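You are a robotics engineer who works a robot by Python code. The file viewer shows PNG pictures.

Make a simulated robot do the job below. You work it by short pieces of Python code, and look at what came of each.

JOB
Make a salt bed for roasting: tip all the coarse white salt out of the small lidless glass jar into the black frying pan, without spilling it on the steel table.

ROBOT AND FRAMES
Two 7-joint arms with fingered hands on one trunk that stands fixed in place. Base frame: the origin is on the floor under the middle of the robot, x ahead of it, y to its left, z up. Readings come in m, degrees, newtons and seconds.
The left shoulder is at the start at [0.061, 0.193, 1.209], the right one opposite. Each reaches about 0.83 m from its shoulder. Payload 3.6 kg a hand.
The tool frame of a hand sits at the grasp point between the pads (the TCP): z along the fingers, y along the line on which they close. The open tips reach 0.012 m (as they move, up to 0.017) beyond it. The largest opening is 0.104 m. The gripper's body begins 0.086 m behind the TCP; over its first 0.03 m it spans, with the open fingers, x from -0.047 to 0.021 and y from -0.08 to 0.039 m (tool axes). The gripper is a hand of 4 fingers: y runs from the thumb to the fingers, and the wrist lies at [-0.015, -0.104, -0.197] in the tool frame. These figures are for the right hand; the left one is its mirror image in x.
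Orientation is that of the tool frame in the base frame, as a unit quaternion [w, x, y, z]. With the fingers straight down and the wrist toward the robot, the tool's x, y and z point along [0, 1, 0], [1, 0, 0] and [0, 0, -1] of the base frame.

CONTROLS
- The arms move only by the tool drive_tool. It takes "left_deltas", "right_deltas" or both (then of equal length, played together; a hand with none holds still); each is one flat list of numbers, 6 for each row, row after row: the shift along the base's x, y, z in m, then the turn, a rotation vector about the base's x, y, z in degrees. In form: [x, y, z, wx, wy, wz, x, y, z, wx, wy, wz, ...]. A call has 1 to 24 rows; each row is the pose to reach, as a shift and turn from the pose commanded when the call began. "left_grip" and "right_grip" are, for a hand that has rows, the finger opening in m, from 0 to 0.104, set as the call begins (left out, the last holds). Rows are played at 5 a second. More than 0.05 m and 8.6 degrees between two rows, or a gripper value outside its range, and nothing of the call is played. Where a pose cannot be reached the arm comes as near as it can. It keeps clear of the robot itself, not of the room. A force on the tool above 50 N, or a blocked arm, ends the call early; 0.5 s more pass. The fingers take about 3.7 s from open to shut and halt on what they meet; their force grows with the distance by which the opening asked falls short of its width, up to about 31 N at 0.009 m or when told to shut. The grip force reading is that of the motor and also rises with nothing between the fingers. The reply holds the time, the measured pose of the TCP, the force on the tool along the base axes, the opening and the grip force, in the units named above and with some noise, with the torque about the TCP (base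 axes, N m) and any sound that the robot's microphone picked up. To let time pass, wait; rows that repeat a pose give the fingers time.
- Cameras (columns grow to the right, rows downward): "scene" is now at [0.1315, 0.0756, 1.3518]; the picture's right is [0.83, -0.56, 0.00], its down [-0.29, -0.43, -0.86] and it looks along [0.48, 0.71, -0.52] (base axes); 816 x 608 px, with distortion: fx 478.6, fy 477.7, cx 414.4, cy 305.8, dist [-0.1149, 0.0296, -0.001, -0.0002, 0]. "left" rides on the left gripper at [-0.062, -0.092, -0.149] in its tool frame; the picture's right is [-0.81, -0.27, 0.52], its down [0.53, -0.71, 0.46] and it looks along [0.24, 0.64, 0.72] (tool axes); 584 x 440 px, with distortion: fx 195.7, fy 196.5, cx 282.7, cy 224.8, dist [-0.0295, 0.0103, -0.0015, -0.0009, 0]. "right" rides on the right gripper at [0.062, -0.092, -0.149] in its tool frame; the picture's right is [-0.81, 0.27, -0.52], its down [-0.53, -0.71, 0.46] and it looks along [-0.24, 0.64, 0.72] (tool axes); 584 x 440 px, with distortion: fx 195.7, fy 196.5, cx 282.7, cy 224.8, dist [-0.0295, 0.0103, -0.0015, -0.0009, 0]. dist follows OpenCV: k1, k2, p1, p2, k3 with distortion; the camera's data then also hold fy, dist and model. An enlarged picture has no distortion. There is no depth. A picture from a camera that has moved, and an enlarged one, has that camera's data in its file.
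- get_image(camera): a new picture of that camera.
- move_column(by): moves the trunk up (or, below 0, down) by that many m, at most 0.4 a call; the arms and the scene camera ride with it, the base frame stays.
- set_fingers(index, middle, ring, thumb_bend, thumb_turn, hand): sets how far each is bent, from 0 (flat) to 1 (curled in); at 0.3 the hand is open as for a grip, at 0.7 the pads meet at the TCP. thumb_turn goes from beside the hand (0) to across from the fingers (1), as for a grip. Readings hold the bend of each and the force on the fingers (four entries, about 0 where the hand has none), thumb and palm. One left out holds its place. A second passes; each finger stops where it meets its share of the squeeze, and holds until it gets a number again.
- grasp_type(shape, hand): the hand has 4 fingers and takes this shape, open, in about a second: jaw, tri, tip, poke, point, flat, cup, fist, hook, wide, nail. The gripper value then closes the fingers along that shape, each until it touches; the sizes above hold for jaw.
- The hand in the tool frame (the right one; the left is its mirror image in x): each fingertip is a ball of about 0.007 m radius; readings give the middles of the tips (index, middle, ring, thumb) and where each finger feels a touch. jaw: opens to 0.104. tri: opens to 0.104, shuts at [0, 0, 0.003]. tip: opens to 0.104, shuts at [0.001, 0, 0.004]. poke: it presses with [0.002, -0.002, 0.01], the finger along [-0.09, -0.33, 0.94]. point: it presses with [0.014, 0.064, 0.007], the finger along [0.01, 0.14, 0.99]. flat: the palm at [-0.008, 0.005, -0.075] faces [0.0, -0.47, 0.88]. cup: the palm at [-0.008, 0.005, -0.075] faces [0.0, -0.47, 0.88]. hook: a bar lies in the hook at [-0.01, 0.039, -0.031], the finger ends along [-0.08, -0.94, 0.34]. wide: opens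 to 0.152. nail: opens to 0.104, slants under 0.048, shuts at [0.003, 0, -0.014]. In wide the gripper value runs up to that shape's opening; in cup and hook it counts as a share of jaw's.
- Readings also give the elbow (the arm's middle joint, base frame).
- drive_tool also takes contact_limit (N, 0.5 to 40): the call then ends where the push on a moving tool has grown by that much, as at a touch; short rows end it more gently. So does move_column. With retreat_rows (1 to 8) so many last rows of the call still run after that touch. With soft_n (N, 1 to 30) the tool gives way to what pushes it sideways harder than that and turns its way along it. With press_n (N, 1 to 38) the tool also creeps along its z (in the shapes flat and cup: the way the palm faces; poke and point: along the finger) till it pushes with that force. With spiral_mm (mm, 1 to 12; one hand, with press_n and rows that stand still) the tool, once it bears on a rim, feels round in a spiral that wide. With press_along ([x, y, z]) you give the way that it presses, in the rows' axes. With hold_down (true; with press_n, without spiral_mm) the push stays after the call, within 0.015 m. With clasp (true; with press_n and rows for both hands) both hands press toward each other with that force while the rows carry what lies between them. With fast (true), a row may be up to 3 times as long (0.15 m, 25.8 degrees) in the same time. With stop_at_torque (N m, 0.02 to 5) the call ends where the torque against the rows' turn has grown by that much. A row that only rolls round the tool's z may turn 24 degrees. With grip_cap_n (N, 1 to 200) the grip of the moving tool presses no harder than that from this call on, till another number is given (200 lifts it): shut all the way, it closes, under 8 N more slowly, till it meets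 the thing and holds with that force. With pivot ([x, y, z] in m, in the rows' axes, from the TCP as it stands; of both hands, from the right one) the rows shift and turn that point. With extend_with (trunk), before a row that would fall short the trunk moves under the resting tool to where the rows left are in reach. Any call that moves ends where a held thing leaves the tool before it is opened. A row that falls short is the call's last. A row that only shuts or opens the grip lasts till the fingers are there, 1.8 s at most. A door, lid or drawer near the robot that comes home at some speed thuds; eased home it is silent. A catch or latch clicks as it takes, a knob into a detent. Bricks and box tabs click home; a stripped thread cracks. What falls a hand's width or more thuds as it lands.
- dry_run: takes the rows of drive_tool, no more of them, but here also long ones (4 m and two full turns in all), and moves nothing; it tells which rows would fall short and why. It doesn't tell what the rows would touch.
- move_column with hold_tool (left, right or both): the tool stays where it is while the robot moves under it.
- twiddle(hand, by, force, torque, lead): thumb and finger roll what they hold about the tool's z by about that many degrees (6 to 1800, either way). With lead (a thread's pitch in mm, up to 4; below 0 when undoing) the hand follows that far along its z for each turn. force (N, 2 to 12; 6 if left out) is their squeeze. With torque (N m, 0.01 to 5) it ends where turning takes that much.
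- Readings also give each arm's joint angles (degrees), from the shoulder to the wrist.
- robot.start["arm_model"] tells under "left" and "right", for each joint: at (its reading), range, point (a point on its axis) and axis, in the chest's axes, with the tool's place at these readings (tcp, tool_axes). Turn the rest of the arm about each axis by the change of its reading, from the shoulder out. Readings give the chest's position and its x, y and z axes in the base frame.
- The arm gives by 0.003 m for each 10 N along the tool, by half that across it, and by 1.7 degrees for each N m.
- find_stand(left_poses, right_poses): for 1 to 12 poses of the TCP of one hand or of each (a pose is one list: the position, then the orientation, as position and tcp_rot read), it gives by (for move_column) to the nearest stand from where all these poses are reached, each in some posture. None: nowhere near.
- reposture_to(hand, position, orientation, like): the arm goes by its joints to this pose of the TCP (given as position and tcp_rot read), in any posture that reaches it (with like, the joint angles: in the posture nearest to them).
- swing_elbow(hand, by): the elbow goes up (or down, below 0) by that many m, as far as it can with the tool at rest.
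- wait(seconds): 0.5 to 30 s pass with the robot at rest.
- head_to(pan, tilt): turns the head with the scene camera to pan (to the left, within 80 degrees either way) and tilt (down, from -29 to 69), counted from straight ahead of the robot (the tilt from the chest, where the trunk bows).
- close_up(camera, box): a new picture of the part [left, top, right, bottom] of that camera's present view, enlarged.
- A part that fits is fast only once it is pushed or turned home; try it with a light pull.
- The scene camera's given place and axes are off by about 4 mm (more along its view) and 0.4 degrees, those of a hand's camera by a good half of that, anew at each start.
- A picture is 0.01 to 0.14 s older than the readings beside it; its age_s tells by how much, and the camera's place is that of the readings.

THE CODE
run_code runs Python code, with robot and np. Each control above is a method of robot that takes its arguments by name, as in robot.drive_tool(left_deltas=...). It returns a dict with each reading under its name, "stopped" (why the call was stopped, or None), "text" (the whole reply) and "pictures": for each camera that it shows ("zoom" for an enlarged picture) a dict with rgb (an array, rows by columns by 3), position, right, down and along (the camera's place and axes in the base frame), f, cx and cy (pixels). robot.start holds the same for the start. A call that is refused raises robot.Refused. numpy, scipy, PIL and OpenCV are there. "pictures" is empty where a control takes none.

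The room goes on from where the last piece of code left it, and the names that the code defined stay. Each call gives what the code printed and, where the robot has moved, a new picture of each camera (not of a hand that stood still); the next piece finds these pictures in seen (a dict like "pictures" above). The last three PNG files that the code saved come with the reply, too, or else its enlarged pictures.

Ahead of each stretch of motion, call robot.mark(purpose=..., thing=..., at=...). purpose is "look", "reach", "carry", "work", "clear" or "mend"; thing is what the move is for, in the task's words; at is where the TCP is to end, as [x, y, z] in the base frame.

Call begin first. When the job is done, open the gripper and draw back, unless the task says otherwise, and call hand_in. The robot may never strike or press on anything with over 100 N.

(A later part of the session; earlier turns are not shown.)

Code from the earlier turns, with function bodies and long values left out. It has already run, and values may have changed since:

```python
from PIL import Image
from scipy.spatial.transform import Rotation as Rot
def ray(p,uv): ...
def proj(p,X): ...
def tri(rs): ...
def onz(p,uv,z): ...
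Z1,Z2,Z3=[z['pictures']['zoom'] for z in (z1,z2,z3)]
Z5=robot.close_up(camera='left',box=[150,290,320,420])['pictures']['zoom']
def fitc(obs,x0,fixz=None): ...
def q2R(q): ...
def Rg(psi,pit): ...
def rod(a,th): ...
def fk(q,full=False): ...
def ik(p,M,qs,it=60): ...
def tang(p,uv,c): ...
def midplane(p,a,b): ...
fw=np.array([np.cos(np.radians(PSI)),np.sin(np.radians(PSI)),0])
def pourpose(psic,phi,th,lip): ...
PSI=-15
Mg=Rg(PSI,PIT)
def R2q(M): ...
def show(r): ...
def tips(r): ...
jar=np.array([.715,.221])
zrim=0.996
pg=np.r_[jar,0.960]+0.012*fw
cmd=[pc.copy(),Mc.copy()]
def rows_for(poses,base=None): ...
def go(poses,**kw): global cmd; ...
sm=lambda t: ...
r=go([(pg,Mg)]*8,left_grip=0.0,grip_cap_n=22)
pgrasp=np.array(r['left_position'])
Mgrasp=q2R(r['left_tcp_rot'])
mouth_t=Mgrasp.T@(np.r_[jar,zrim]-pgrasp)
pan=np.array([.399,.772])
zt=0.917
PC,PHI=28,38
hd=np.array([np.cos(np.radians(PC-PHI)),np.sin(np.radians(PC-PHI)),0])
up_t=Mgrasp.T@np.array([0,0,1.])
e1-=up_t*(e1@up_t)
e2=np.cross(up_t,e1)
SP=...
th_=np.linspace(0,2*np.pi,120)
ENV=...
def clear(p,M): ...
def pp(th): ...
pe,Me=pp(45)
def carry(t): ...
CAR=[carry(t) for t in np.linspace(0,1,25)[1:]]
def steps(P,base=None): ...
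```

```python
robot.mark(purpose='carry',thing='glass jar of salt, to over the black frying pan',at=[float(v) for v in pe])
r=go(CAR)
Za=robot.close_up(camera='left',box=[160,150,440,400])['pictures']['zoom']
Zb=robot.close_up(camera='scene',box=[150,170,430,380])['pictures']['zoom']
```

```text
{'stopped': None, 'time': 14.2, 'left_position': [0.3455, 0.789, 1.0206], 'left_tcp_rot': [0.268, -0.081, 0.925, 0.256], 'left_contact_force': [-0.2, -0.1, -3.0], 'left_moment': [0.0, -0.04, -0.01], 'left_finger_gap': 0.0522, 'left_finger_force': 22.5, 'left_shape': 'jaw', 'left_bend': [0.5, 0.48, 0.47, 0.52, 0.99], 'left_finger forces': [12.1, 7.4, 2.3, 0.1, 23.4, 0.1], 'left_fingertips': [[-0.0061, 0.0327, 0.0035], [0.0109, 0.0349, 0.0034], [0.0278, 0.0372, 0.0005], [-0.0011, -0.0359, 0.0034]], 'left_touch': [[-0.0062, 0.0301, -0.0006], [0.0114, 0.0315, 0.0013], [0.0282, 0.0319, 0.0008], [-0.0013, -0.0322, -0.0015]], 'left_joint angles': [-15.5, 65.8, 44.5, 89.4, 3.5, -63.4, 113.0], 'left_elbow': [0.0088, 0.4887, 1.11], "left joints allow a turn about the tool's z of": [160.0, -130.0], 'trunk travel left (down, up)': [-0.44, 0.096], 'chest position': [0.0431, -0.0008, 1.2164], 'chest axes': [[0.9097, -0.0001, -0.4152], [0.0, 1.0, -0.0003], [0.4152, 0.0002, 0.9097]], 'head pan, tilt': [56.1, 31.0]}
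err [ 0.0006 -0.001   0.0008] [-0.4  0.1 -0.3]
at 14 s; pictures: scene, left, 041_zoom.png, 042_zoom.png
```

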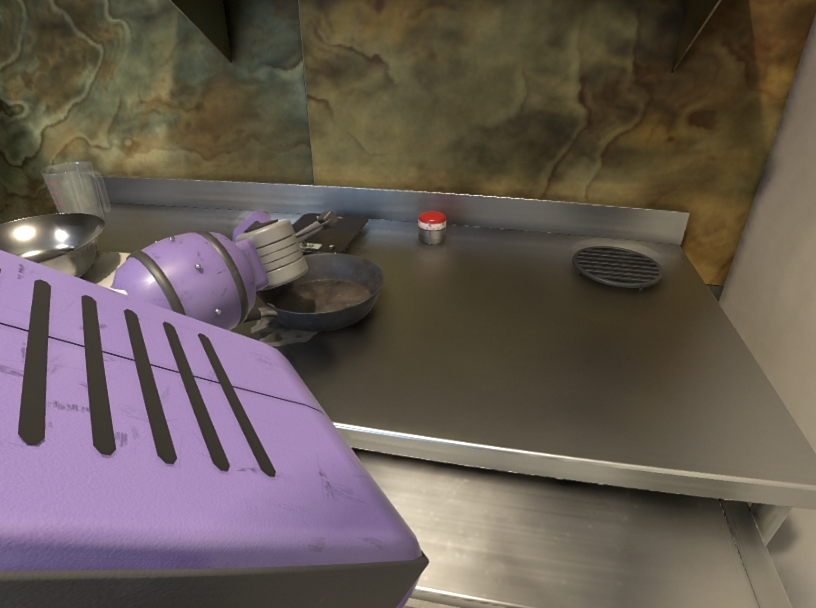

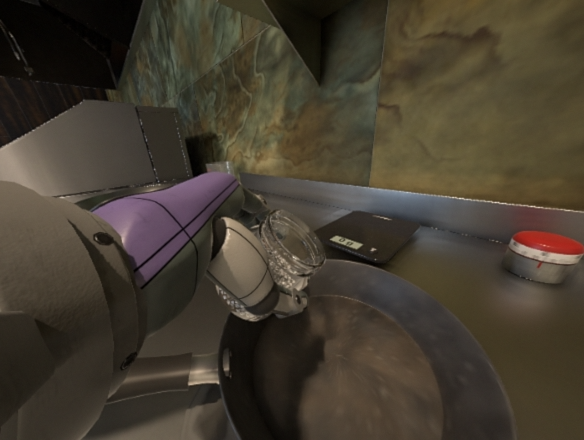

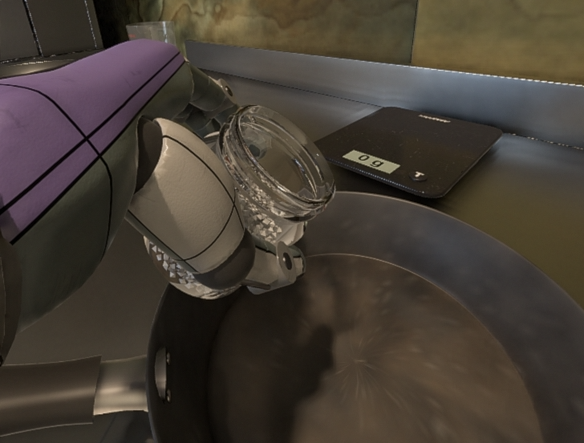

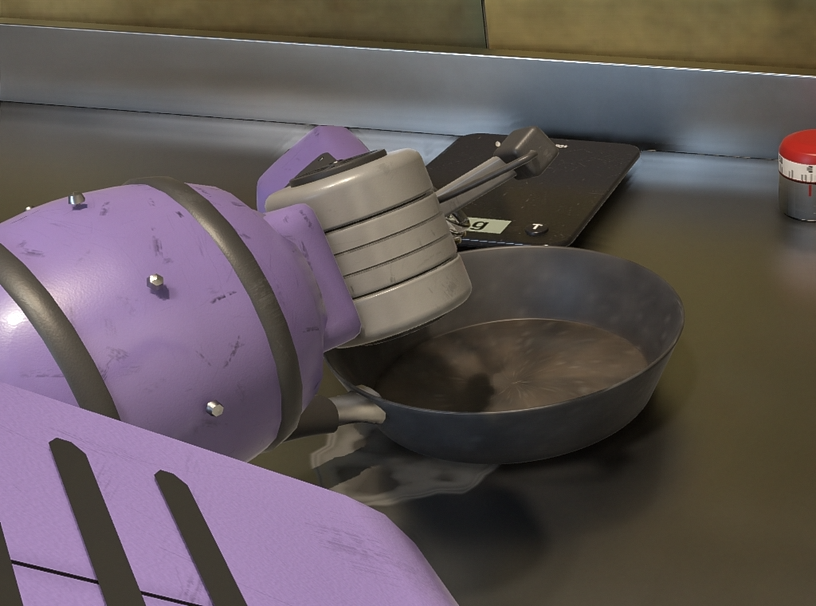

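```python
L=seen['left']
u=[(328,259),(370,266),(420,288),(465,326),(497,375),(515,430),(219,350),(224,325),(222,395),(235,430)]
for z in(.958,.963,.968): print(z,fitc([(L,u)],[.4,.77,z,.11],fixz=z))
print(onz(Za,(361,362),.921),tri([ray(Za,(361,362)),ray(Z5,(287,178)),ray(Z2,(556,343))]))
A1=[pp(t) for t in np.r_[np.linspace(49,73,6),np.linspace(76,118,18)]]
print(steps(A1))
print(robot.dry_run(left_deltas=rows_for([pp(t) for t in np.linspace(50,175,24)]))['text'])
q=np.array(r['left_joint angles'])
for t in range(50,176,5):
    q,e=ik(*pp(t),q)
    if t%20==10:print(t,q.round(),round(e,4),fk(q,True)[2][3].round(2))
```

```text
0.958 (array([0.3962391 , 0.77400782, 0.958     , 0.11369606]), np.float64(0.0003892099656158792))
0.963 (array([0.3950337 , 0.77023203, 0.963     , 0.11044934]), np.float64(0.000394565798577891))
0.968 (array([0.39386829, 0.76544256, 0.968     , 0.10671902]), np.float64(0.00035960465583155483))
[0.39732953 0.76627156 0.921     ] (array([0.39898715, 0.76187955, 0.92615407]), [np.float64(0.002872396892167368), np.float64(0.0005059544903617597), np.float64(0.002825526278725085)])
(np.float64(0.004118080198473487), np.float64(4.800000000000004))
every row is in reach
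left fingertips at the last pose, as now bent (base frame): [[0.41, 0.808, 1.059], [0.413, 0.806, 1.075], [0.419, 0.802, 1.091], [0.361, 0.76, 1.06]]
50 [-16.  68.  43.  89.   3. -65. 111.] 0.0 [0.01 0.49 1.12]
70 [-19.  78.  34.  84.   7. -72. 104.] 0.0 [0.04 0.5  1.15]
90 [-25.  93.  22.  78.  17. -76. 102.] 0.0 [0.1  0.5  1.21]
110 [-36. 108.  19.  71.  28. -77.  93.] 0.0 [0.17 0.49 1.24]
130 [-46. 118.  18.  63.  35. -78.  79.] 0.0 [0.21 0.46 1.23]
150 [-53. 124.  15.  55.  39. -78.  64.] 0.0 [0.24 0.45 1.22]
170 [-56. 128.  11.  52.  39. -78.  49.] 0.0 [0.26 0.43 1.21]
at 15 s; pictures: scene
```

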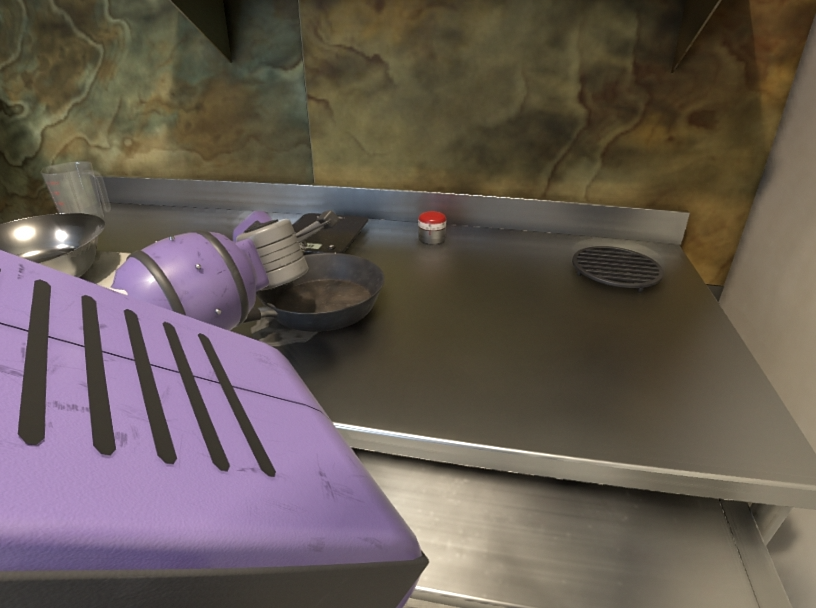

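```python
pan=np.array([.397,.768])
A1=[pp(t) for t in np.r_[np.linspace(49,73,6),np.linspace(76,112,18)]]
robot.mark(purpose='work',thing='pour the salt from the jar into the black frying pan',at=[float(v) for v in pp(160)[0]])
r=go(A1)
Za=robot.close_up(camera='left',box=[200,130,540,400])['pictures']['zoom']
```

```text
{'stopped': None, 'time': 19.9, 'left_position': [0.3612, 0.7837, 1.0086], 'left_tcp_rot': [-0.269, 0.098, 0.893, 0.347], 'left_contact_force': [0.5, 0.4, -4.2], 'left_moment': [0.02, -0.05, 0.0], 'left_finger_gap': 0.0521, 'left_finger_force': 22.0, 'left_shape': 'jaw', 'left_bend': [0.5, 0.49, 0.47, 0.53, 0.99], 'left_finger forces': [12.3, 7.2, 1.9, 0.0, 23.3, 0.1], 'left_fingertips': [[-0.0061, 0.0327, 0.0035], [0.0109, 0.0349, 0.0034], [0.0278, 0.0372, 0.0005], [-0.0034, -0.0366, 0.0028]], 'left_touch': [[-0.0057, 0.0308, 0.0004], [0.011, 0.0308, 0.0022], [0.0271, 0.0323, 0.0011], [-0.0021, -0.033, -0.0019]], 'left_joint angles': [-36.9, 107.0, 21.4, 71.7, 27.0, -79.1, 90.4], 'left_elbow': [0.1611, 0.4926, 1.236], "left joints allow a turn about the tool's z of": [110.0, -40.0], 'trunk travel left (down, up)': [-0.44, 0.096], 'chest position': [0.0426, -0.0002, 1.2173], 'chest axes': [[0.9103, 0.0, -0.414], [-0.0001, 1.0, -0.0002], [0.414, 0.0002, 0.9103]], 'head pan, tilt': [56.1, 31.0]}
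err [0.0001 0.0009 0.0008] [-0.4 -0.2  0. ]
at 20 s; pictures: scene, left, 047_zoom.png
```

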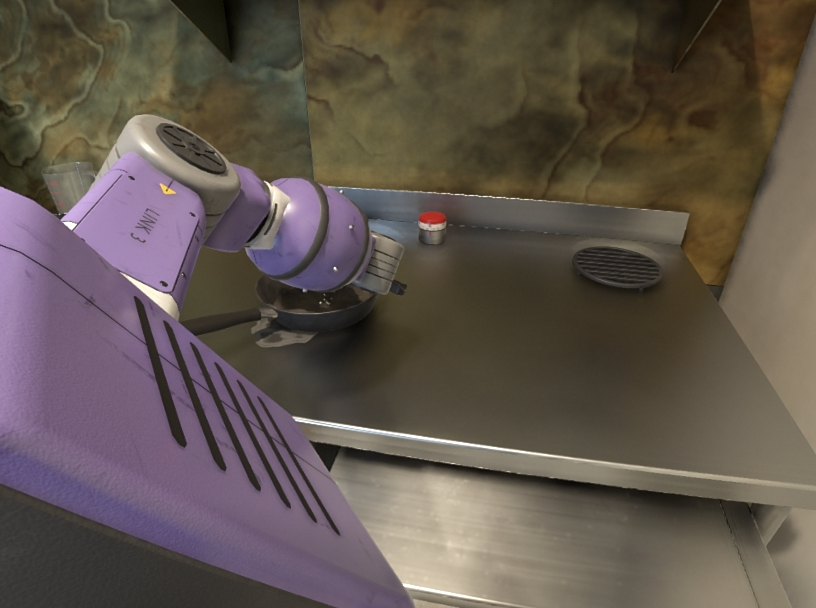

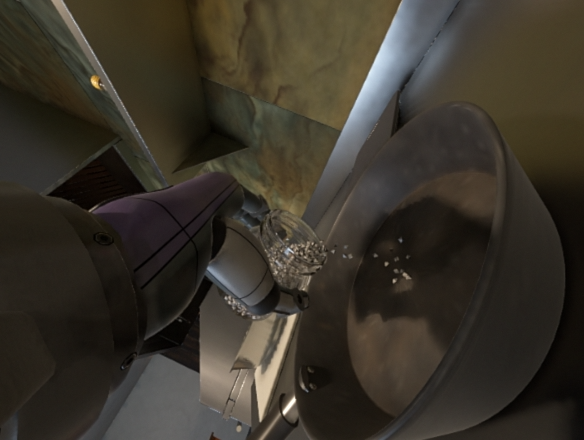

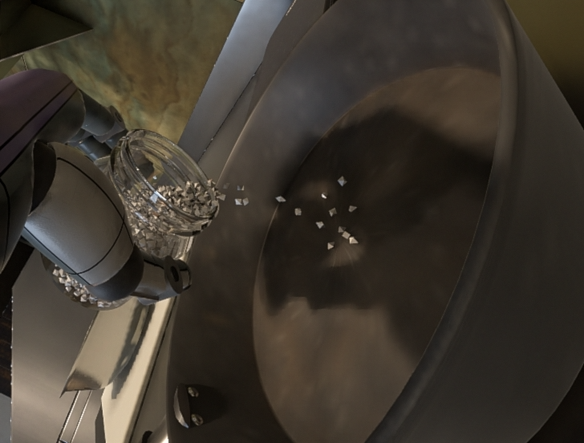

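```python
r=go([pp(t) for t in np.linspace(113.5,142,20)])
Za=robot.close_up(camera='left',box=[200,100,540,370])['pictures']['zoom']
```

```text
{'stopped': None, 'time': 26.7, 'left_position': [0.3789, 0.7792, 1.0284], 'left_tcp_rot': [-0.493, 0.17, 0.777, 0.352], 'left_contact_force': [0.1, 0.1, -0.8], 'left_moment': [0.04, 0.05, -0.03], 'left_finger_gap': 0.0521, 'left_finger_force': 22.4, 'left_shape': 'jaw', 'left_bend': [0.5, 0.49, 0.47, 0.53, 0.99], 'left_finger forces': [12.7, 7.1, 2.2, 0.0, 22.7, 0.0], 'left_fingertips': [[-0.0061, 0.0327, 0.0035], [0.0109, 0.0349, 0.0034], [0.0278, 0.0372, 0.0005], [-0.0034, -0.0366, 0.0028]], 'left_touch': [[-0.0065, 0.0303, 0.0001], [0.0112, 0.0305, 0.0019], [0.0275, 0.0327, 0.0016], [-0.002, -0.0331, -0.0026]], 'left_joint angles': [-50.7, 120.9, 19.0, 59.1, 35.9, -79.7, 69.5], 'left_elbow': [0.2323, 0.4568, 1.2267], "left joints allow a turn about the tool's z of": [80.0, -20.0], 'trunk travel left (down, up)': [-0.44, 0.096], 'chest position': [0.0424, -0.0002, 1.2173], 'chest axes': [[0.9103, 0.0, -0.4139], [0.0, 1.0, -0.0002], [0.4139, 0.0002, 0.9103]], 'head pan, tilt': [56.1, 31.0]}
err [ 0.0011 -0.0006  0.0023] [-0.  -0.1  0.2]
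at 27 s; pictures: scene, left, 050_zoom.png
```

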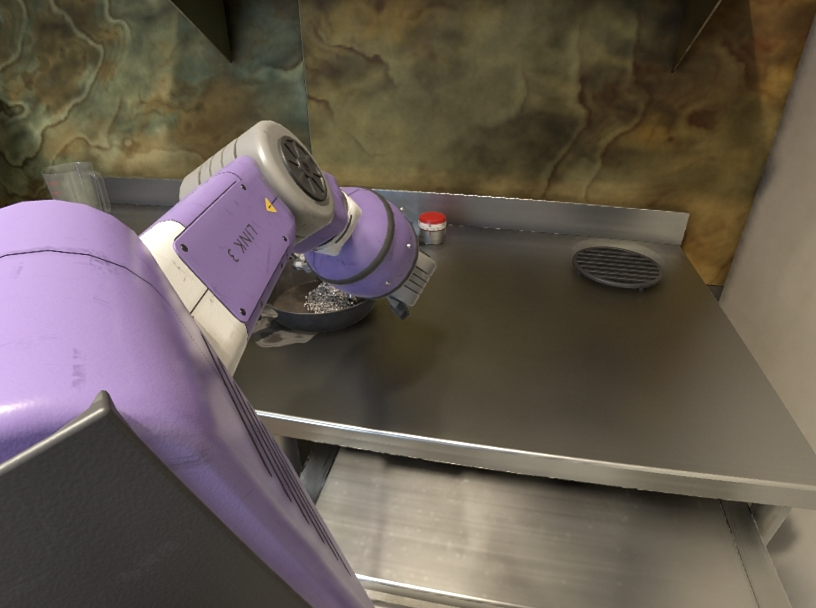

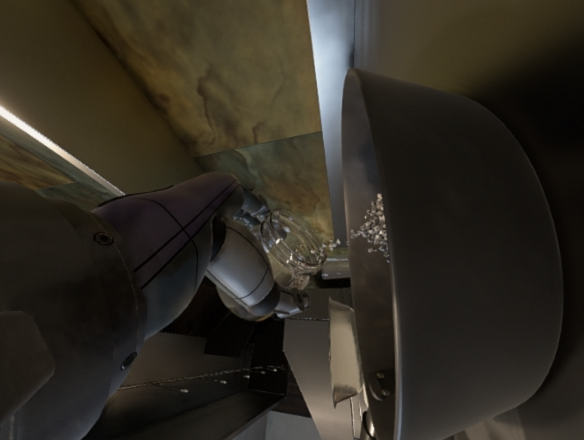

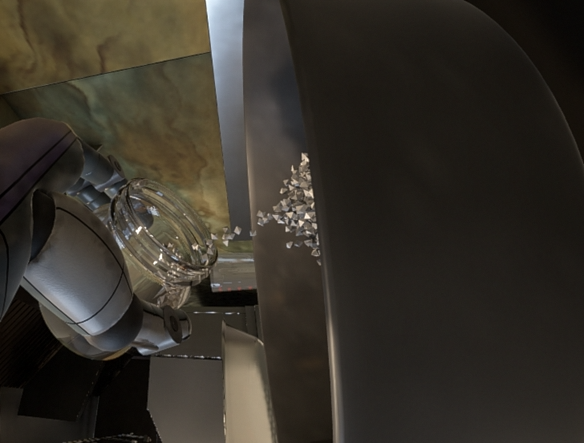

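```python
A3=[pp(t) for t in np.linspace(145,168,9)]+[pp(168)]*2
d=robot.dry_run(left_deltas=rows_for(A3))['text'];print(d)
if d.startswith('every'):
    r=go(A3)
    Za=robot.close_up(camera='left',box=[200,190,380,330])['pictures']['zoom']
    im=np.clip((Za['rgb']/255.)**0.6*255*1.1,0,255).astype(np.uint8)
    Image.fromarray(im).resize((1168,886),Image.LANCZOS).save('jar_b.png')
```

```text
every row is in reach
left fingertips at the last pose, as now bent (base frame): [[0.407, 0.804, 1.053], [0.408, 0.803, 1.07], [0.412, 0.799, 1.086], [0.357, 0.757, 1.047]]
{'stopped': None, 'time': 30.3, 'left_position': [0.3848, 0.7787, 1.0545], 'left_tcp_rot': [0.66, -0.224, -0.635, -0.334], 'left_contact_force': [-0.6, -0.5, -1.3], 'left_mean force': [-0.54, 0.22, -1.1], 'left_moment': [-0.02, -0.03, -0.02], 'left_finger_gap': 0.0521, 'left_finger_force': 21.7, 'left_shape': 'jaw', 'left_bend': [0.5, 0.49, 0.47, 0.53, 0.99], 'left_finger forces': [12.8, 7.1, 2.3, 0.0, 22.4, 0.1], 'left_fingertips': [[-0.0061, 0.0327, 0.0035], [0.0109, 0.0349, 0.0034], [0.0278, 0.0372, 0.0005], [-0.0034, -0.0366, 0.0028]], 'left_touch': [[-0.0068, 0.0295, 0.0007], [0.0111, 0.0313, 0.0024], [0.0273, 0.0322, 0.0008], [-0.0018, -0.0331, -0.003]], 'left_joint angles': [-55.1, 126.5, 13.9, 54.2, 36.9, -80.1, 49.5], 'left_elbow': [0.2568, 0.4371, 1.2133], "left joints allow a turn about the tool's z of": [60.0, -20.0], 'trunk travel left (down, up)': [-0.44, 0.096], 'chest position': [0.0422, -0.0003, 1.2173], 'chest axes': [[0.9104, -0.0001, -0.4138], [0.0, 1.0, -0.0001], [0.4138, 0.0001, 0.9104]], 'head pan, tilt': [56.1, 31.0]}
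err [-0.0006  0.0002  0.0014] [-0.  -0.1  0.4]
at 30 s; pictures: scene, left, jar_b.png
```

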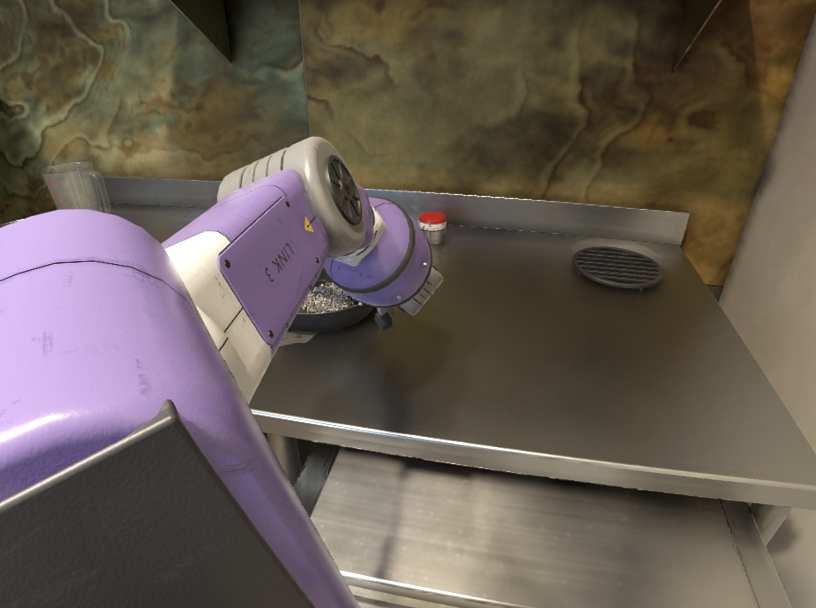

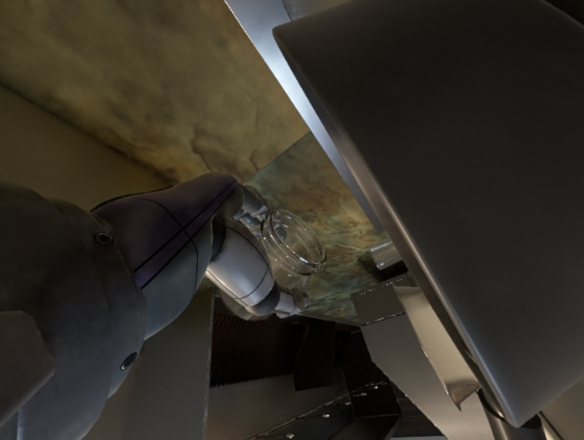

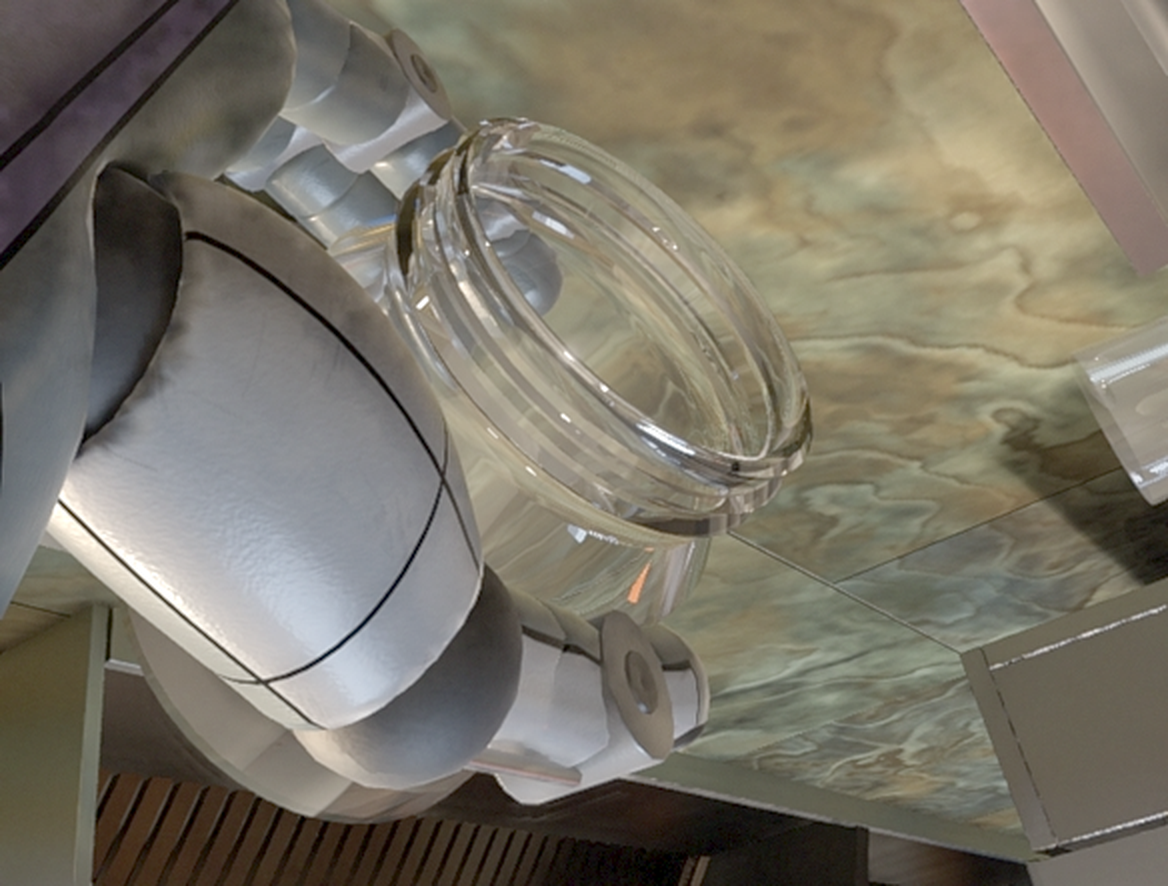

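```python
Za=robot.close_up(camera='left',box=[255,230,345,300])['pictures']['zoom']
im=np.clip((Za['rgb']/255.)**0.7*255*1.2,0,255).astype(np.uint8)
Image.fromarray(im).resize((1168,886),Image.LANCZOS).save('jar_c.png')
```

```text
at 30 s; pictures: jar_c.png
```

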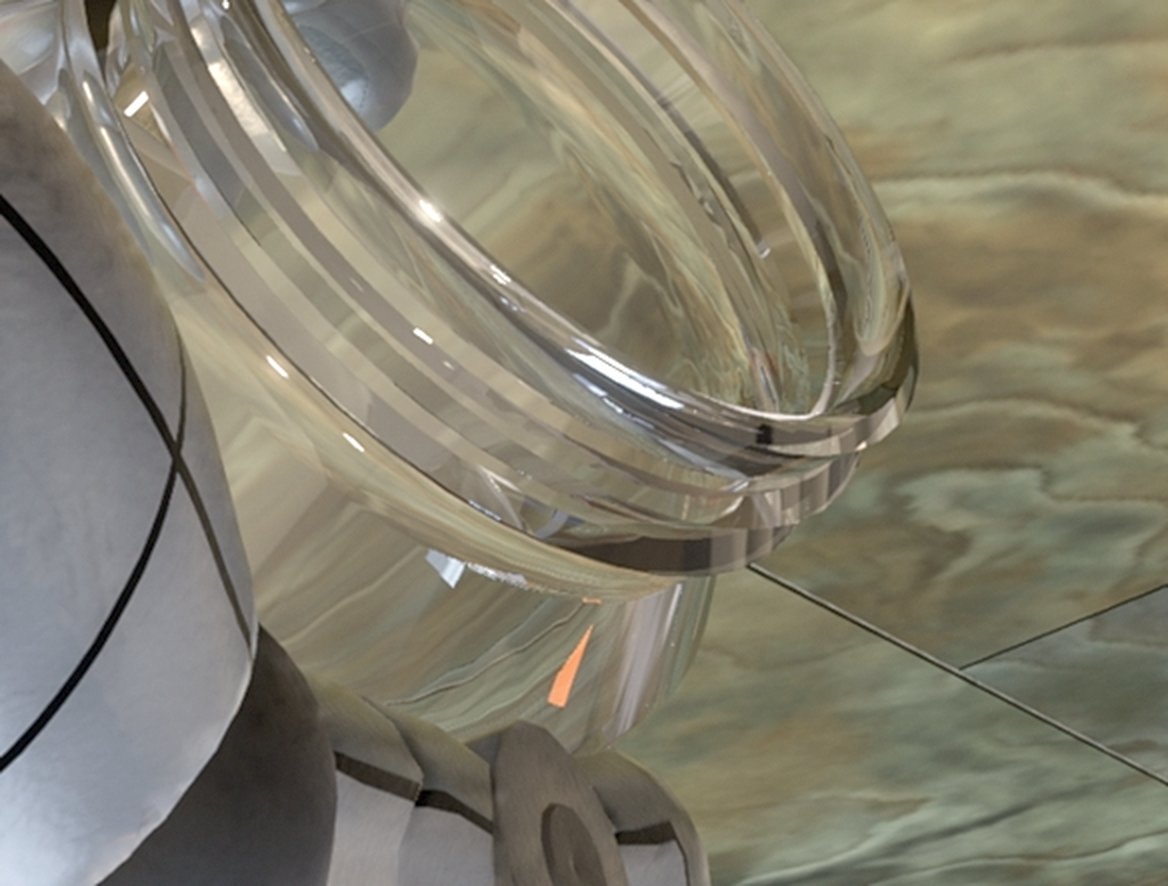

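```python
p168=pp(168)[0];pm=np.array([.375,.755,1.055])
def back1(t):
    u=0.45*t+0.55*sm(t);th=168+(30-168)*u
    return p168+(pm-p168)*u**2,pp(th)[1]
pplace=pgrasp+[0,0,0.008]
def back2(t):
    u=sm(np.clip(t/0.90,0,1))
    p=pm+(pplace-pm)*u
    p[:2]+=0.025*np.sin(np.pi*u)*np.array([.8,.6])
    p[2]=pm[2]+(pplace[2]-pm[2])*sm(np.clip((t-0.5)/0.5,0,1))
    psi=PC+(PSI-PC)*u;th=30*(1-sm(np.clip(t/0.3,0,1)))
    return p,pourpose(psi,PHI,th,np.zeros(3))[1]
B1=[back1(t) for t in np.linspace(0,1,23)[1:]];B2=[back2(t) for t in np.linspace(0,1,25)[1:]]
print(steps(B1),steps(B2,B1[-1]))
print([min(clear(p,M).items(),key=lambda kv:kv[1]) for p,M in B1+B2])
print(robot.dry_run(left_deltas=rows_for(B1[1::2]+B2[1::2]))['text'])
q=np.array(r['left_joint angles'])
for i,(p,M) in enumerate(B1+B2):
    q,e=ik(p,M,q)
    if i%4==1:print(i,q.round(),round(e,4),fk(q,True)[2][3].round(2))
```

```text
(np.float64(0.0020048437305878407), np.float64(7.98347107438017)) (np.float64(0.044542370859893717), np.float64(6.41270197672985))
[('cam', 0.021), ('cam', 0.027), ('cam', 0.034), ('cam', 0.041), ('cam', 0.048), ('cam', 0.057), ('cam', 0.067), ('cam', 0.078), ('thumb', 0.085), ('jar', 0.084), ('jar', 0.079), ('jar', 0.075), ('jar', 0.071), ('jar', 0.068), ('jar', 0.067), ('jar', 0.066), ('jar', 0.066), ('jar', 0.065), ('jar', 0.065), ('jar', 0.063), ('jar', 0.062), ('jar', 0.06), ('jar', 0.061), ('jar', 0.059), ('jar', 0.053), ('jar', 0.045), ('jar', 0.041), ('jar', 0.044), ('hand', 0.044), ('hand', 0.06), ('hand', 0.085), ('hand', 0.087), ('hand', 0.087), ('hand', 0.087), ('hand', 0.086), ('hand', 0.081), ('hand', 0.074), ('hand', 0.065), ('hand', 0.055), ('hand', 0.045), ('hand', 0.034), ('hand', 0.024), ('hand', 0.015), ('hand', 0.008), ('hand', 0.003), ('hand', 0.002)]
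every row is in reach
left fingertips at the last pose, as now bent (base frame): [[0.742, 0.248, 0.975], [0.738, 0.251, 0.958], [0.731, 0.255, 0.943], [0.722, 0.182, 0.972]]
1 [-52. 125.  15.  56.  36. -80.  54.] 0.0 [0.25 0.44 1.22]
5 [-43. 119.  18.  63.  34. -81.  69.] 0.0 [0.22 0.46 1.24]
9 [-28. 107.  22.  74.  27. -81.  87.] 0.0 [0.16 0.49 1.25]
13 [-11.  86.  28.  85.  13. -80.  98.] 0.0 [0.08 0.5  1.19]
17 [ -6.  69.  39.  93.   4. -73. 108.] 0.0 [0.03 0.49 1.12]
21 [ -4.  60.  43.  97.   1. -67. 117.] 0.0002 [0.01 0.47 1.08]
25 [  3.  53.  39. 103.  -4. -62. 129.] 0.0 [0.02 0.45 1.04]
29 [ 17.  49.  21. 109. -11. -62. 140.] 0.0 [0.06 0.43 1.01]
33 [ 39.  42.  -4. 108. -17. -67. 138.] 0.0 [0.15 0.4  0.99]
37 [ 52.  29. -20.  98. -24. -64. 137.] 0.0 [0.22 0.33 0.97]
41 [ 58.  19. -28.  85. -32. -56. 141.] 0.0 [0.25 0.28 0.97]
45 [ 57.  17. -28.  80. -35. -53. 145.] 0.0 [0.25 0.27 0.97]
at 30 s; pictures: scene
```

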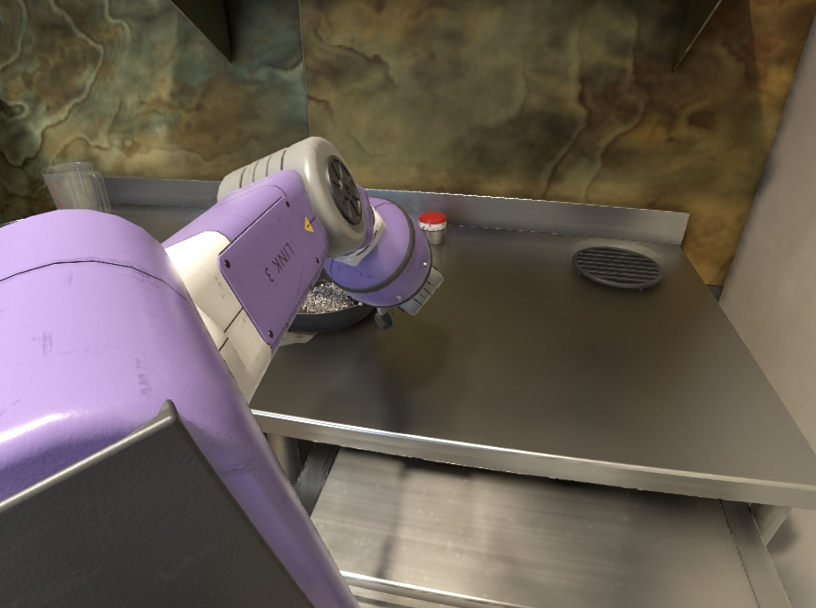

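```python
robot.mark(purpose='carry',thing='empty glass jar, back to its place on the table',at=[float(v) for v in pgrasp])
r=go(B1)
Za=robot.close_up(camera='left',box=[190,180,410,360])['pictures']['zoom']
Zb=robot.close_up(camera='left',box=[150,240,500,440])['pictures']['zoom']
print(robot.dry_run(left_deltas=rows_for(B2))['text'])
```

```text
{'stopped': None, 'time': 35.3, 'left_position': [0.3751, 0.7549, 1.0561], 'left_tcp_rot': [0.383, -0.119, 0.889, 0.222], 'left_contact_force': [0.4, 0.4, -0.9], 'left_moment': [-0.03, -0.06, -0.04], 'left_finger_gap': 0.0521, 'left_finger_force': 21.5, 'left_shape': 'jaw', 'left_bend': [0.5, 0.49, 0.47, 0.53, 0.99], 'left_finger forces': [12.3, 7.4, 2.4, 0.1, 22.5, 0.0], 'left_fingertips': [[-0.0061, 0.0327, 0.0035], [0.0109, 0.0349, 0.0034], [0.0278, 0.0372, 0.0005], [-0.0022, -0.0368, 0.0027]], 'left_touch': [[-0.0059, 0.0294, 0.0002], [0.0103, 0.0307, 0.0024], [0.0264, 0.0315, 0.0006], [-0.0023, -0.0336, -0.0034]], 'left_joint angles': [-4.7, 60.4, 44.0, 97.2, 1.5, -66.6, 116.7], 'left_elbow': [0.0135, 0.4721, 1.0774], "left joints allow a turn about the tool's z of": [350.0, -170.0], 'trunk travel left (down, up)': [-0.44, 0.096], 'chest position': [0.0437, 0.0008, 1.2165], 'chest axes': [[0.9098, 0.0, -0.4151], [0.0, 1.0, -0.0001], [0.4151, 0.0001, 0.9098]], 'head pan, tilt': [56.1, 31.0]}
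err [ 0.0001 -0.0001  0.0011] [-0.3  0.1 -0.4]
every row is in reach
left fingertips at the last pose, as now bent (base frame): [[0.742, 0.248, 0.975], [0.738, 0.251, 0.958], [0.731, 0.255, 0.943], [0.722, 0.182, 0.971]]
at 35 s; pictures: scene, left, 060_zoom.png, 061_zoom.png
```

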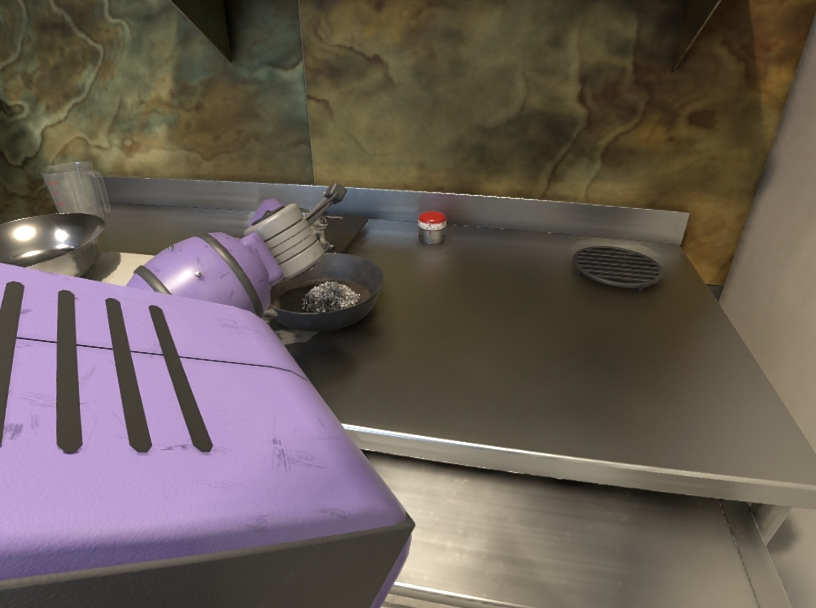

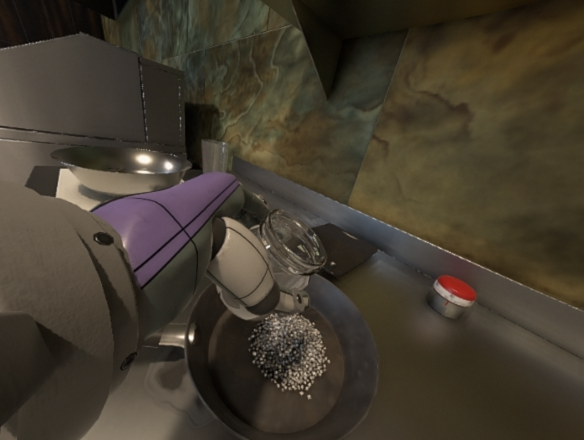

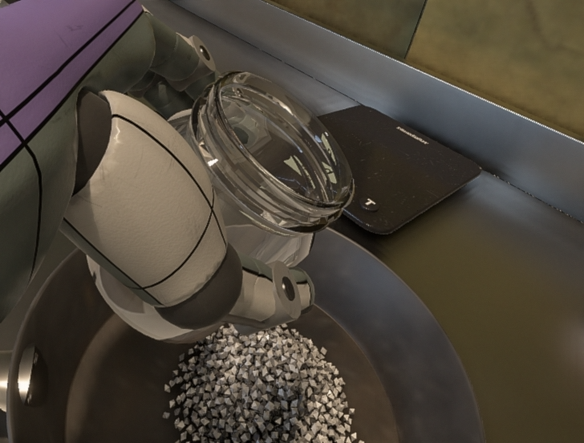

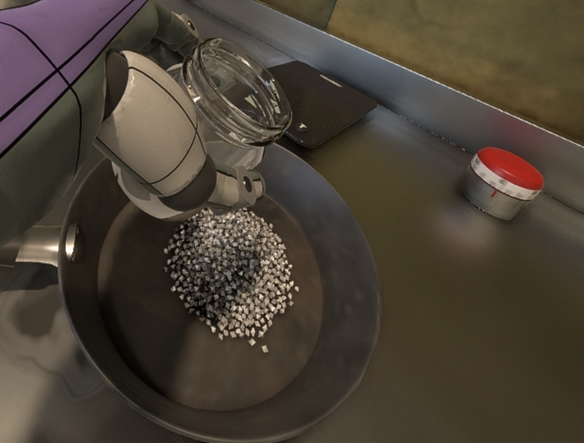

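```python
r=go(B2)
if not r['stopped']:
    r=go([(pplace-[0,0,d],Mg) for d in (.003,.0055,.0075,.009,.0105,.012)],contact_limit=2.5)
Z9c=robot.close_up(camera='right',box=[100,140,230,240])['pictures']['zoom']
```

```text
{'stopped': None, 'time': 40.5, 'left_position': [0.7273, 0.2158, 0.9698], 'left_tcp_rot': [0.605, 0.105, 0.785, -0.082], 'left_contact_force': [-0.2, 0.1, -1.4], 'left_moment': [0.01, -0.01, 0.01], 'left_finger_gap': 0.0521, 'left_finger_force': 21.8, 'left_shape': 'jaw', 'left_bend': [0.5, 0.49, 0.48, 0.53, 0.98], 'left_finger forces': [12.7, 6.7, 3.0, 0.0, 22.6, 0.0], 'left_fingertips': [[-0.0061, 0.0327, 0.0035], [0.0109, 0.0349, 0.0034], [0.0278, 0.0372, 0.0005], [-0.0027, -0.0363, 0.003]], 'left_touch': [[-0.0064, 0.0302, -0.0006], [0.011, 0.0302, 0.0016], [0.0279, 0.0316, 0.0], [-0.0019, -0.0333, -0.0034]], 'left_joint angles': [56.8, 16.7, -27.7, 80.4, -35.2, -52.1, 144.3], 'left_elbow': [0.2468, 0.2682, 0.9685], "left joints allow a turn about the tool's z of": [230.0, -210.0], 'trunk travel left (down, up)': [-0.44, 0.096], 'chest position': [0.0426, -0.0001, 1.2173], 'chest axes': [[0.9104, 0.0, -0.4137], [0.0, 1.0, 0.0], [0.4137, 0.0, 0.9104]], 'head pan, tilt': [56.1, 31.0]}
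err [-0.0006 -0.0021  0.0005] [-0.2 -0.2 -0.3]
{'stopped': "stopped in row 6 (left hand): the force on the tool changed by as much as was asked; the commanded pose now lies on the row's line, as far along as the tool got", 'time': 42.3, 'left_position': [0.7286, 0.2168, 0.9614], 'left_tcp_rot': [0.603, 0.105, 0.786, -0.081], 'left_contact_force': [-1.1, 0.8, 0.6], 'left_moment': [0.07, 0.03, 0.0], 'left_finger_gap': 0.0511, 'left_finger_force': 21.5, 'left_shape': 'jaw', 'left_bend': [0.5, 0.49, 0.48, 0.55, 0.99], 'left_finger forces': [14.2, 6.8, 3.0, 0.0, 23.5, 0.0], 'left_fingertips': [[-0.0061, 0.0327, 0.0035], [0.0109, 0.0349, 0.0034], [0.0267, 0.0372, 0.0], [-0.0027, -0.0363, 0.003]], 'left_touch': [[-0.0063, 0.0302, 0.0], [0.0113, 0.0305, 0.0023], [0.0268, 0.0316, -0.0002], [-0.0018, -0.0328, -0.0032]], 'left_joint angles': [56.5, 16.3, -27.6, 79.0, -36.4, -51.0, 145.3], 'left_elbow': [0.2424, 0.2627, 0.9676], "left joints allow a turn about the tool's z of": [80.0, -210.0], 'trunk travel left (down, up)': [-0.44, 0.096], 'chest position': [0.0424, -0.0001, 1.2173], 'chest axes': [[0.9105, 0.0, -0.4135], [0.0, 1.0, 0.0], [0.4135, 0.0, 0.9105]], 'head pan, tilt': [56.1, 31.0], 'stopped in row 6 (left hand)': "the force on the tool changed by as much as was asked; the commanded pose now lies on the row's line, as far along as the tool got"}
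err [ 0.0007 -0.0011  0.0041] [-0.   0.  -0.2]
at 42 s; pictures: scene, left, 066_zoom.png
```

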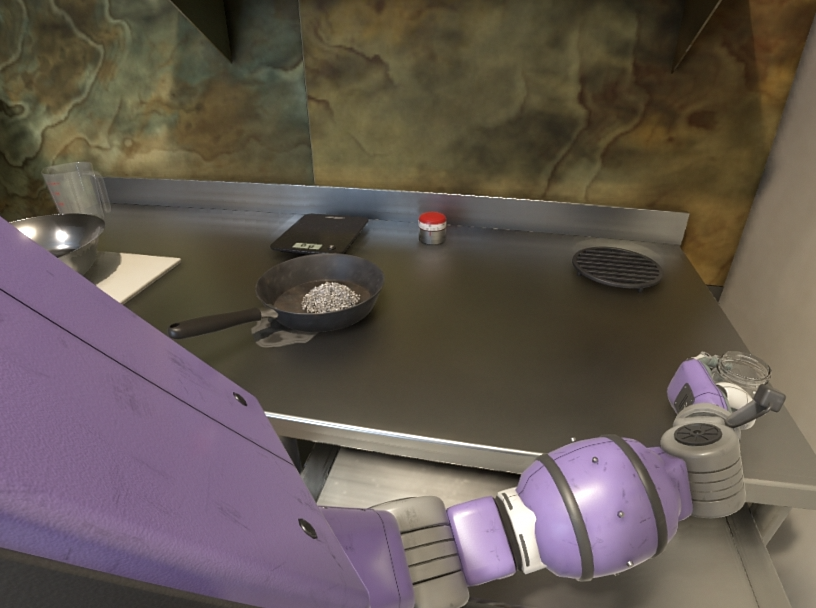

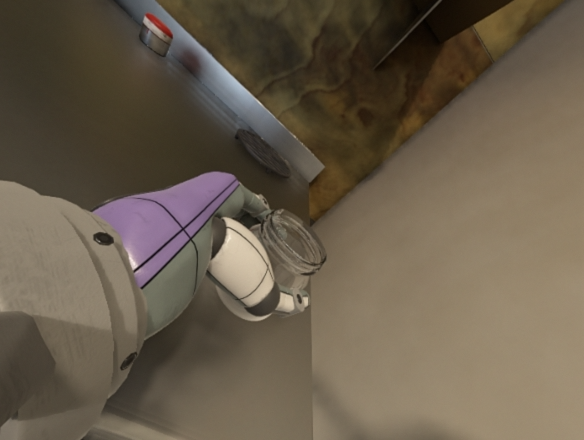

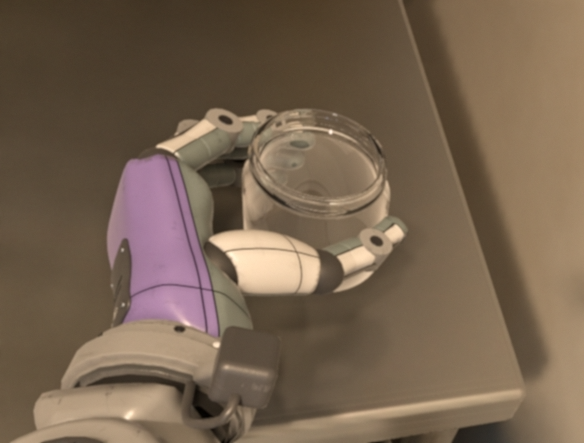

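```python
p0=cmd[0].copy();M0=cmd[1].copy()
pend=p0-0.13*fw+[0,0,0.085]
robot.mark(purpose='clear',thing='empty glass jar',at=[float(v) for v in pend])
r=go([(p0,M0)],left_grip=0.104)
if r['left_finger_gap']>0.09:
    RT=[(p0-0.13*fw*sm(t)+np.array([0,0,0.085])*sm(t)**1.2,M0) for t in np.linspace(0,1,9)[1:]]
    r=go(RT)
Za=robot.close_up(camera='scene',box=[150,200,470,400])['pictures']['zoom']
Zb=robot.close_up(camera='right',box=[130,150,210,220])['pictures']['zoom']
Zc=robot.close_up(camera='scene',box=[380,220,720,440])['pictures']['zoom']
```

```text
{'stopped': None, 'time': 44.1, 'left_position': [0.7283, 0.2179, 0.9619], 'left_tcp_rot': [0.604, 0.105, 0.786, -0.082], 'left_contact_force': [0.9, 1.0, -0.1], 'left_mean force': [-0.07, -0.01, 0.18], 'left_moment': [0.01, 0.01, -0.03], 'left_finger_gap': 0.0988, 'left_finger_force': 0.0, 'left_shape': 'jaw', 'left_bend': [0.3, 0.3, 0.3, 0.33, 0.97], 'left_finger forces': [0.1, 0.1, 0.0, 0.0, 0.0, 0.0], 'left_fingertips': [[-0.0063, 0.0581, 0.0029], [0.0113, 0.0591, 0.004], [0.0275, 0.0586, -0.0006], [-0.0001, -0.0596, 0.0024]], 'left_joint angles': [56.5, 16.3, -27.5, 78.9, -36.4, -50.8, 145.4], 'left_elbow': [0.2424, 0.2627, 0.9676], "left joints allow a turn about the tool's z of": [80.0, -210.0], 'trunk travel left (down, up)': [-0.44, 0.096], 'chest position': [0.0425, -0.0001, 1.2173], 'chest axes': [[0.9105, 0.0, -0.4135], [0.0, 1.0, 0.0], [0.4135, 0.0, 0.9105]], 'head pan, tilt': [56.1, 31.0]}
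err [-0.0003  0.0011  0.0005] [-0.1 -0.1 -0.1]
{'stopped': None, 'time': 46.1, 'left_position': [0.602, 0.2504, 1.0459], 'left_tcp_rot': [0.604, 0.105, 0.786, -0.083], 'left_contact_force': [-0.4, -0.5, -0.4], 'left_moment': [-0.01, 0.01, -0.03], 'left_finger_gap': 0.0988, 'left_finger_force': 0.2, 'left_shape': 'jaw', 'left_bend': [0.3, 0.3, 0.3, 0.33, 0.97], 'left_finger forces': [0.0, 0.0, 0.0, 0.1, 0.0, 0.0], 'left_fingertips': [[-0.0063, 0.0581, 0.0029], [0.0113, 0.0591, 0.004], [0.0275, 0.0586, -0.0006], [-0.0001, -0.0596, 0.0024]], 'left_joint angles': [41.4, 30.2, -20.1, 120.5, -22.6, -71.1, 132.2], 'left_elbow': [0.1696, 0.3424, 0.9513], "left joints allow a turn about the tool's z of": [150.0, -110.0], 'trunk travel left (down, up)': [-0.44, 0.096], 'chest position': [0.0425, -0.0, 1.2172], 'chest axes': [[0.9104, 0.0, -0.4137], [0.0, 1.0, -0.0001], [0.4137, 0.0001, 0.9104]], 'head pan, tilt': [56.1, 31.0]}
err [-0.001  -0.     -0.0005] [-0.2 -0.1 -0.1]
at 46 s; pictures: scene, left, 070_zoom.png, 071_zoom.png, 072_zoom.png
```

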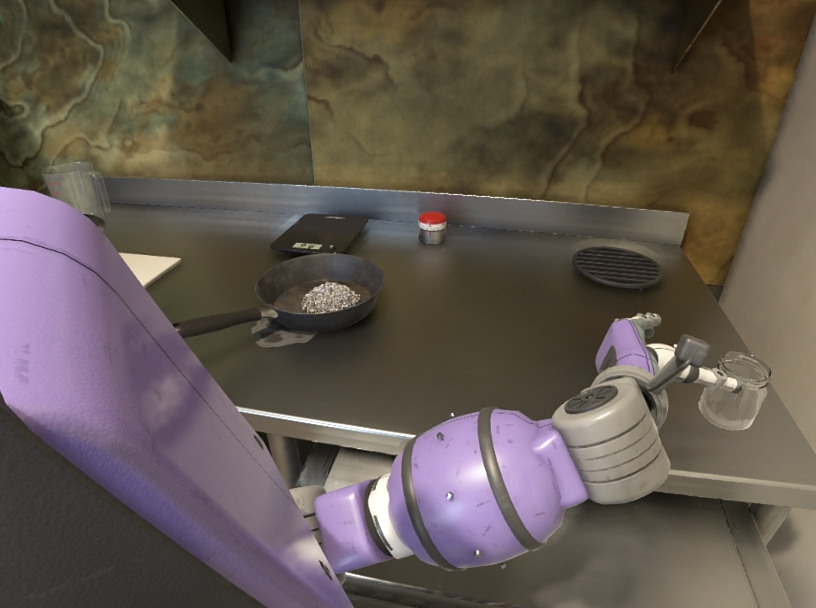

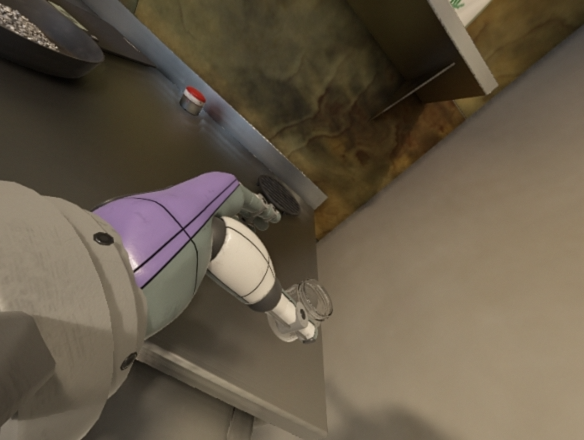

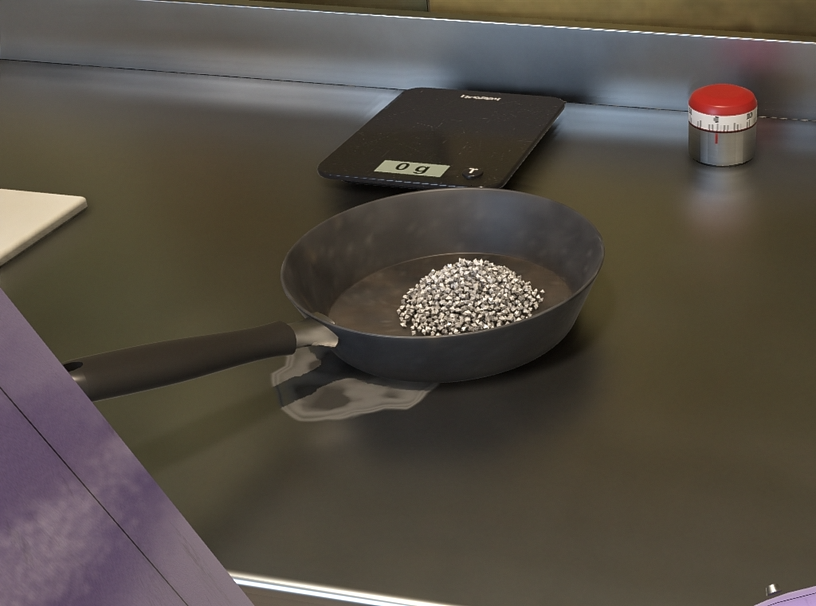

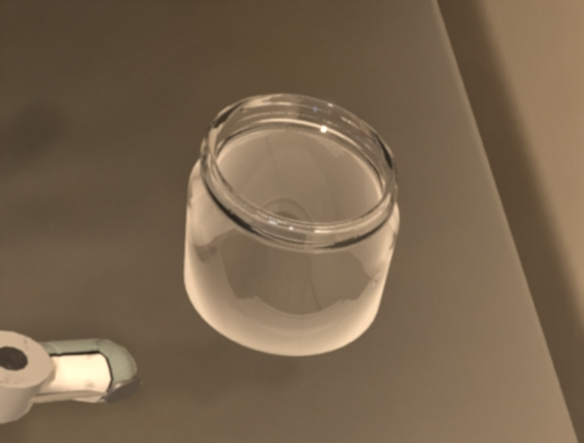

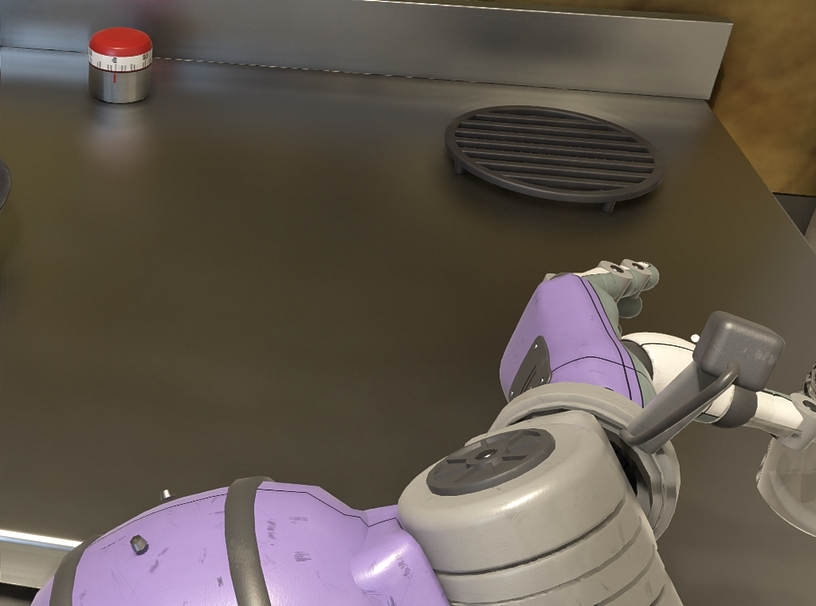

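Request:
hand_in()

```text
Handed in.
```

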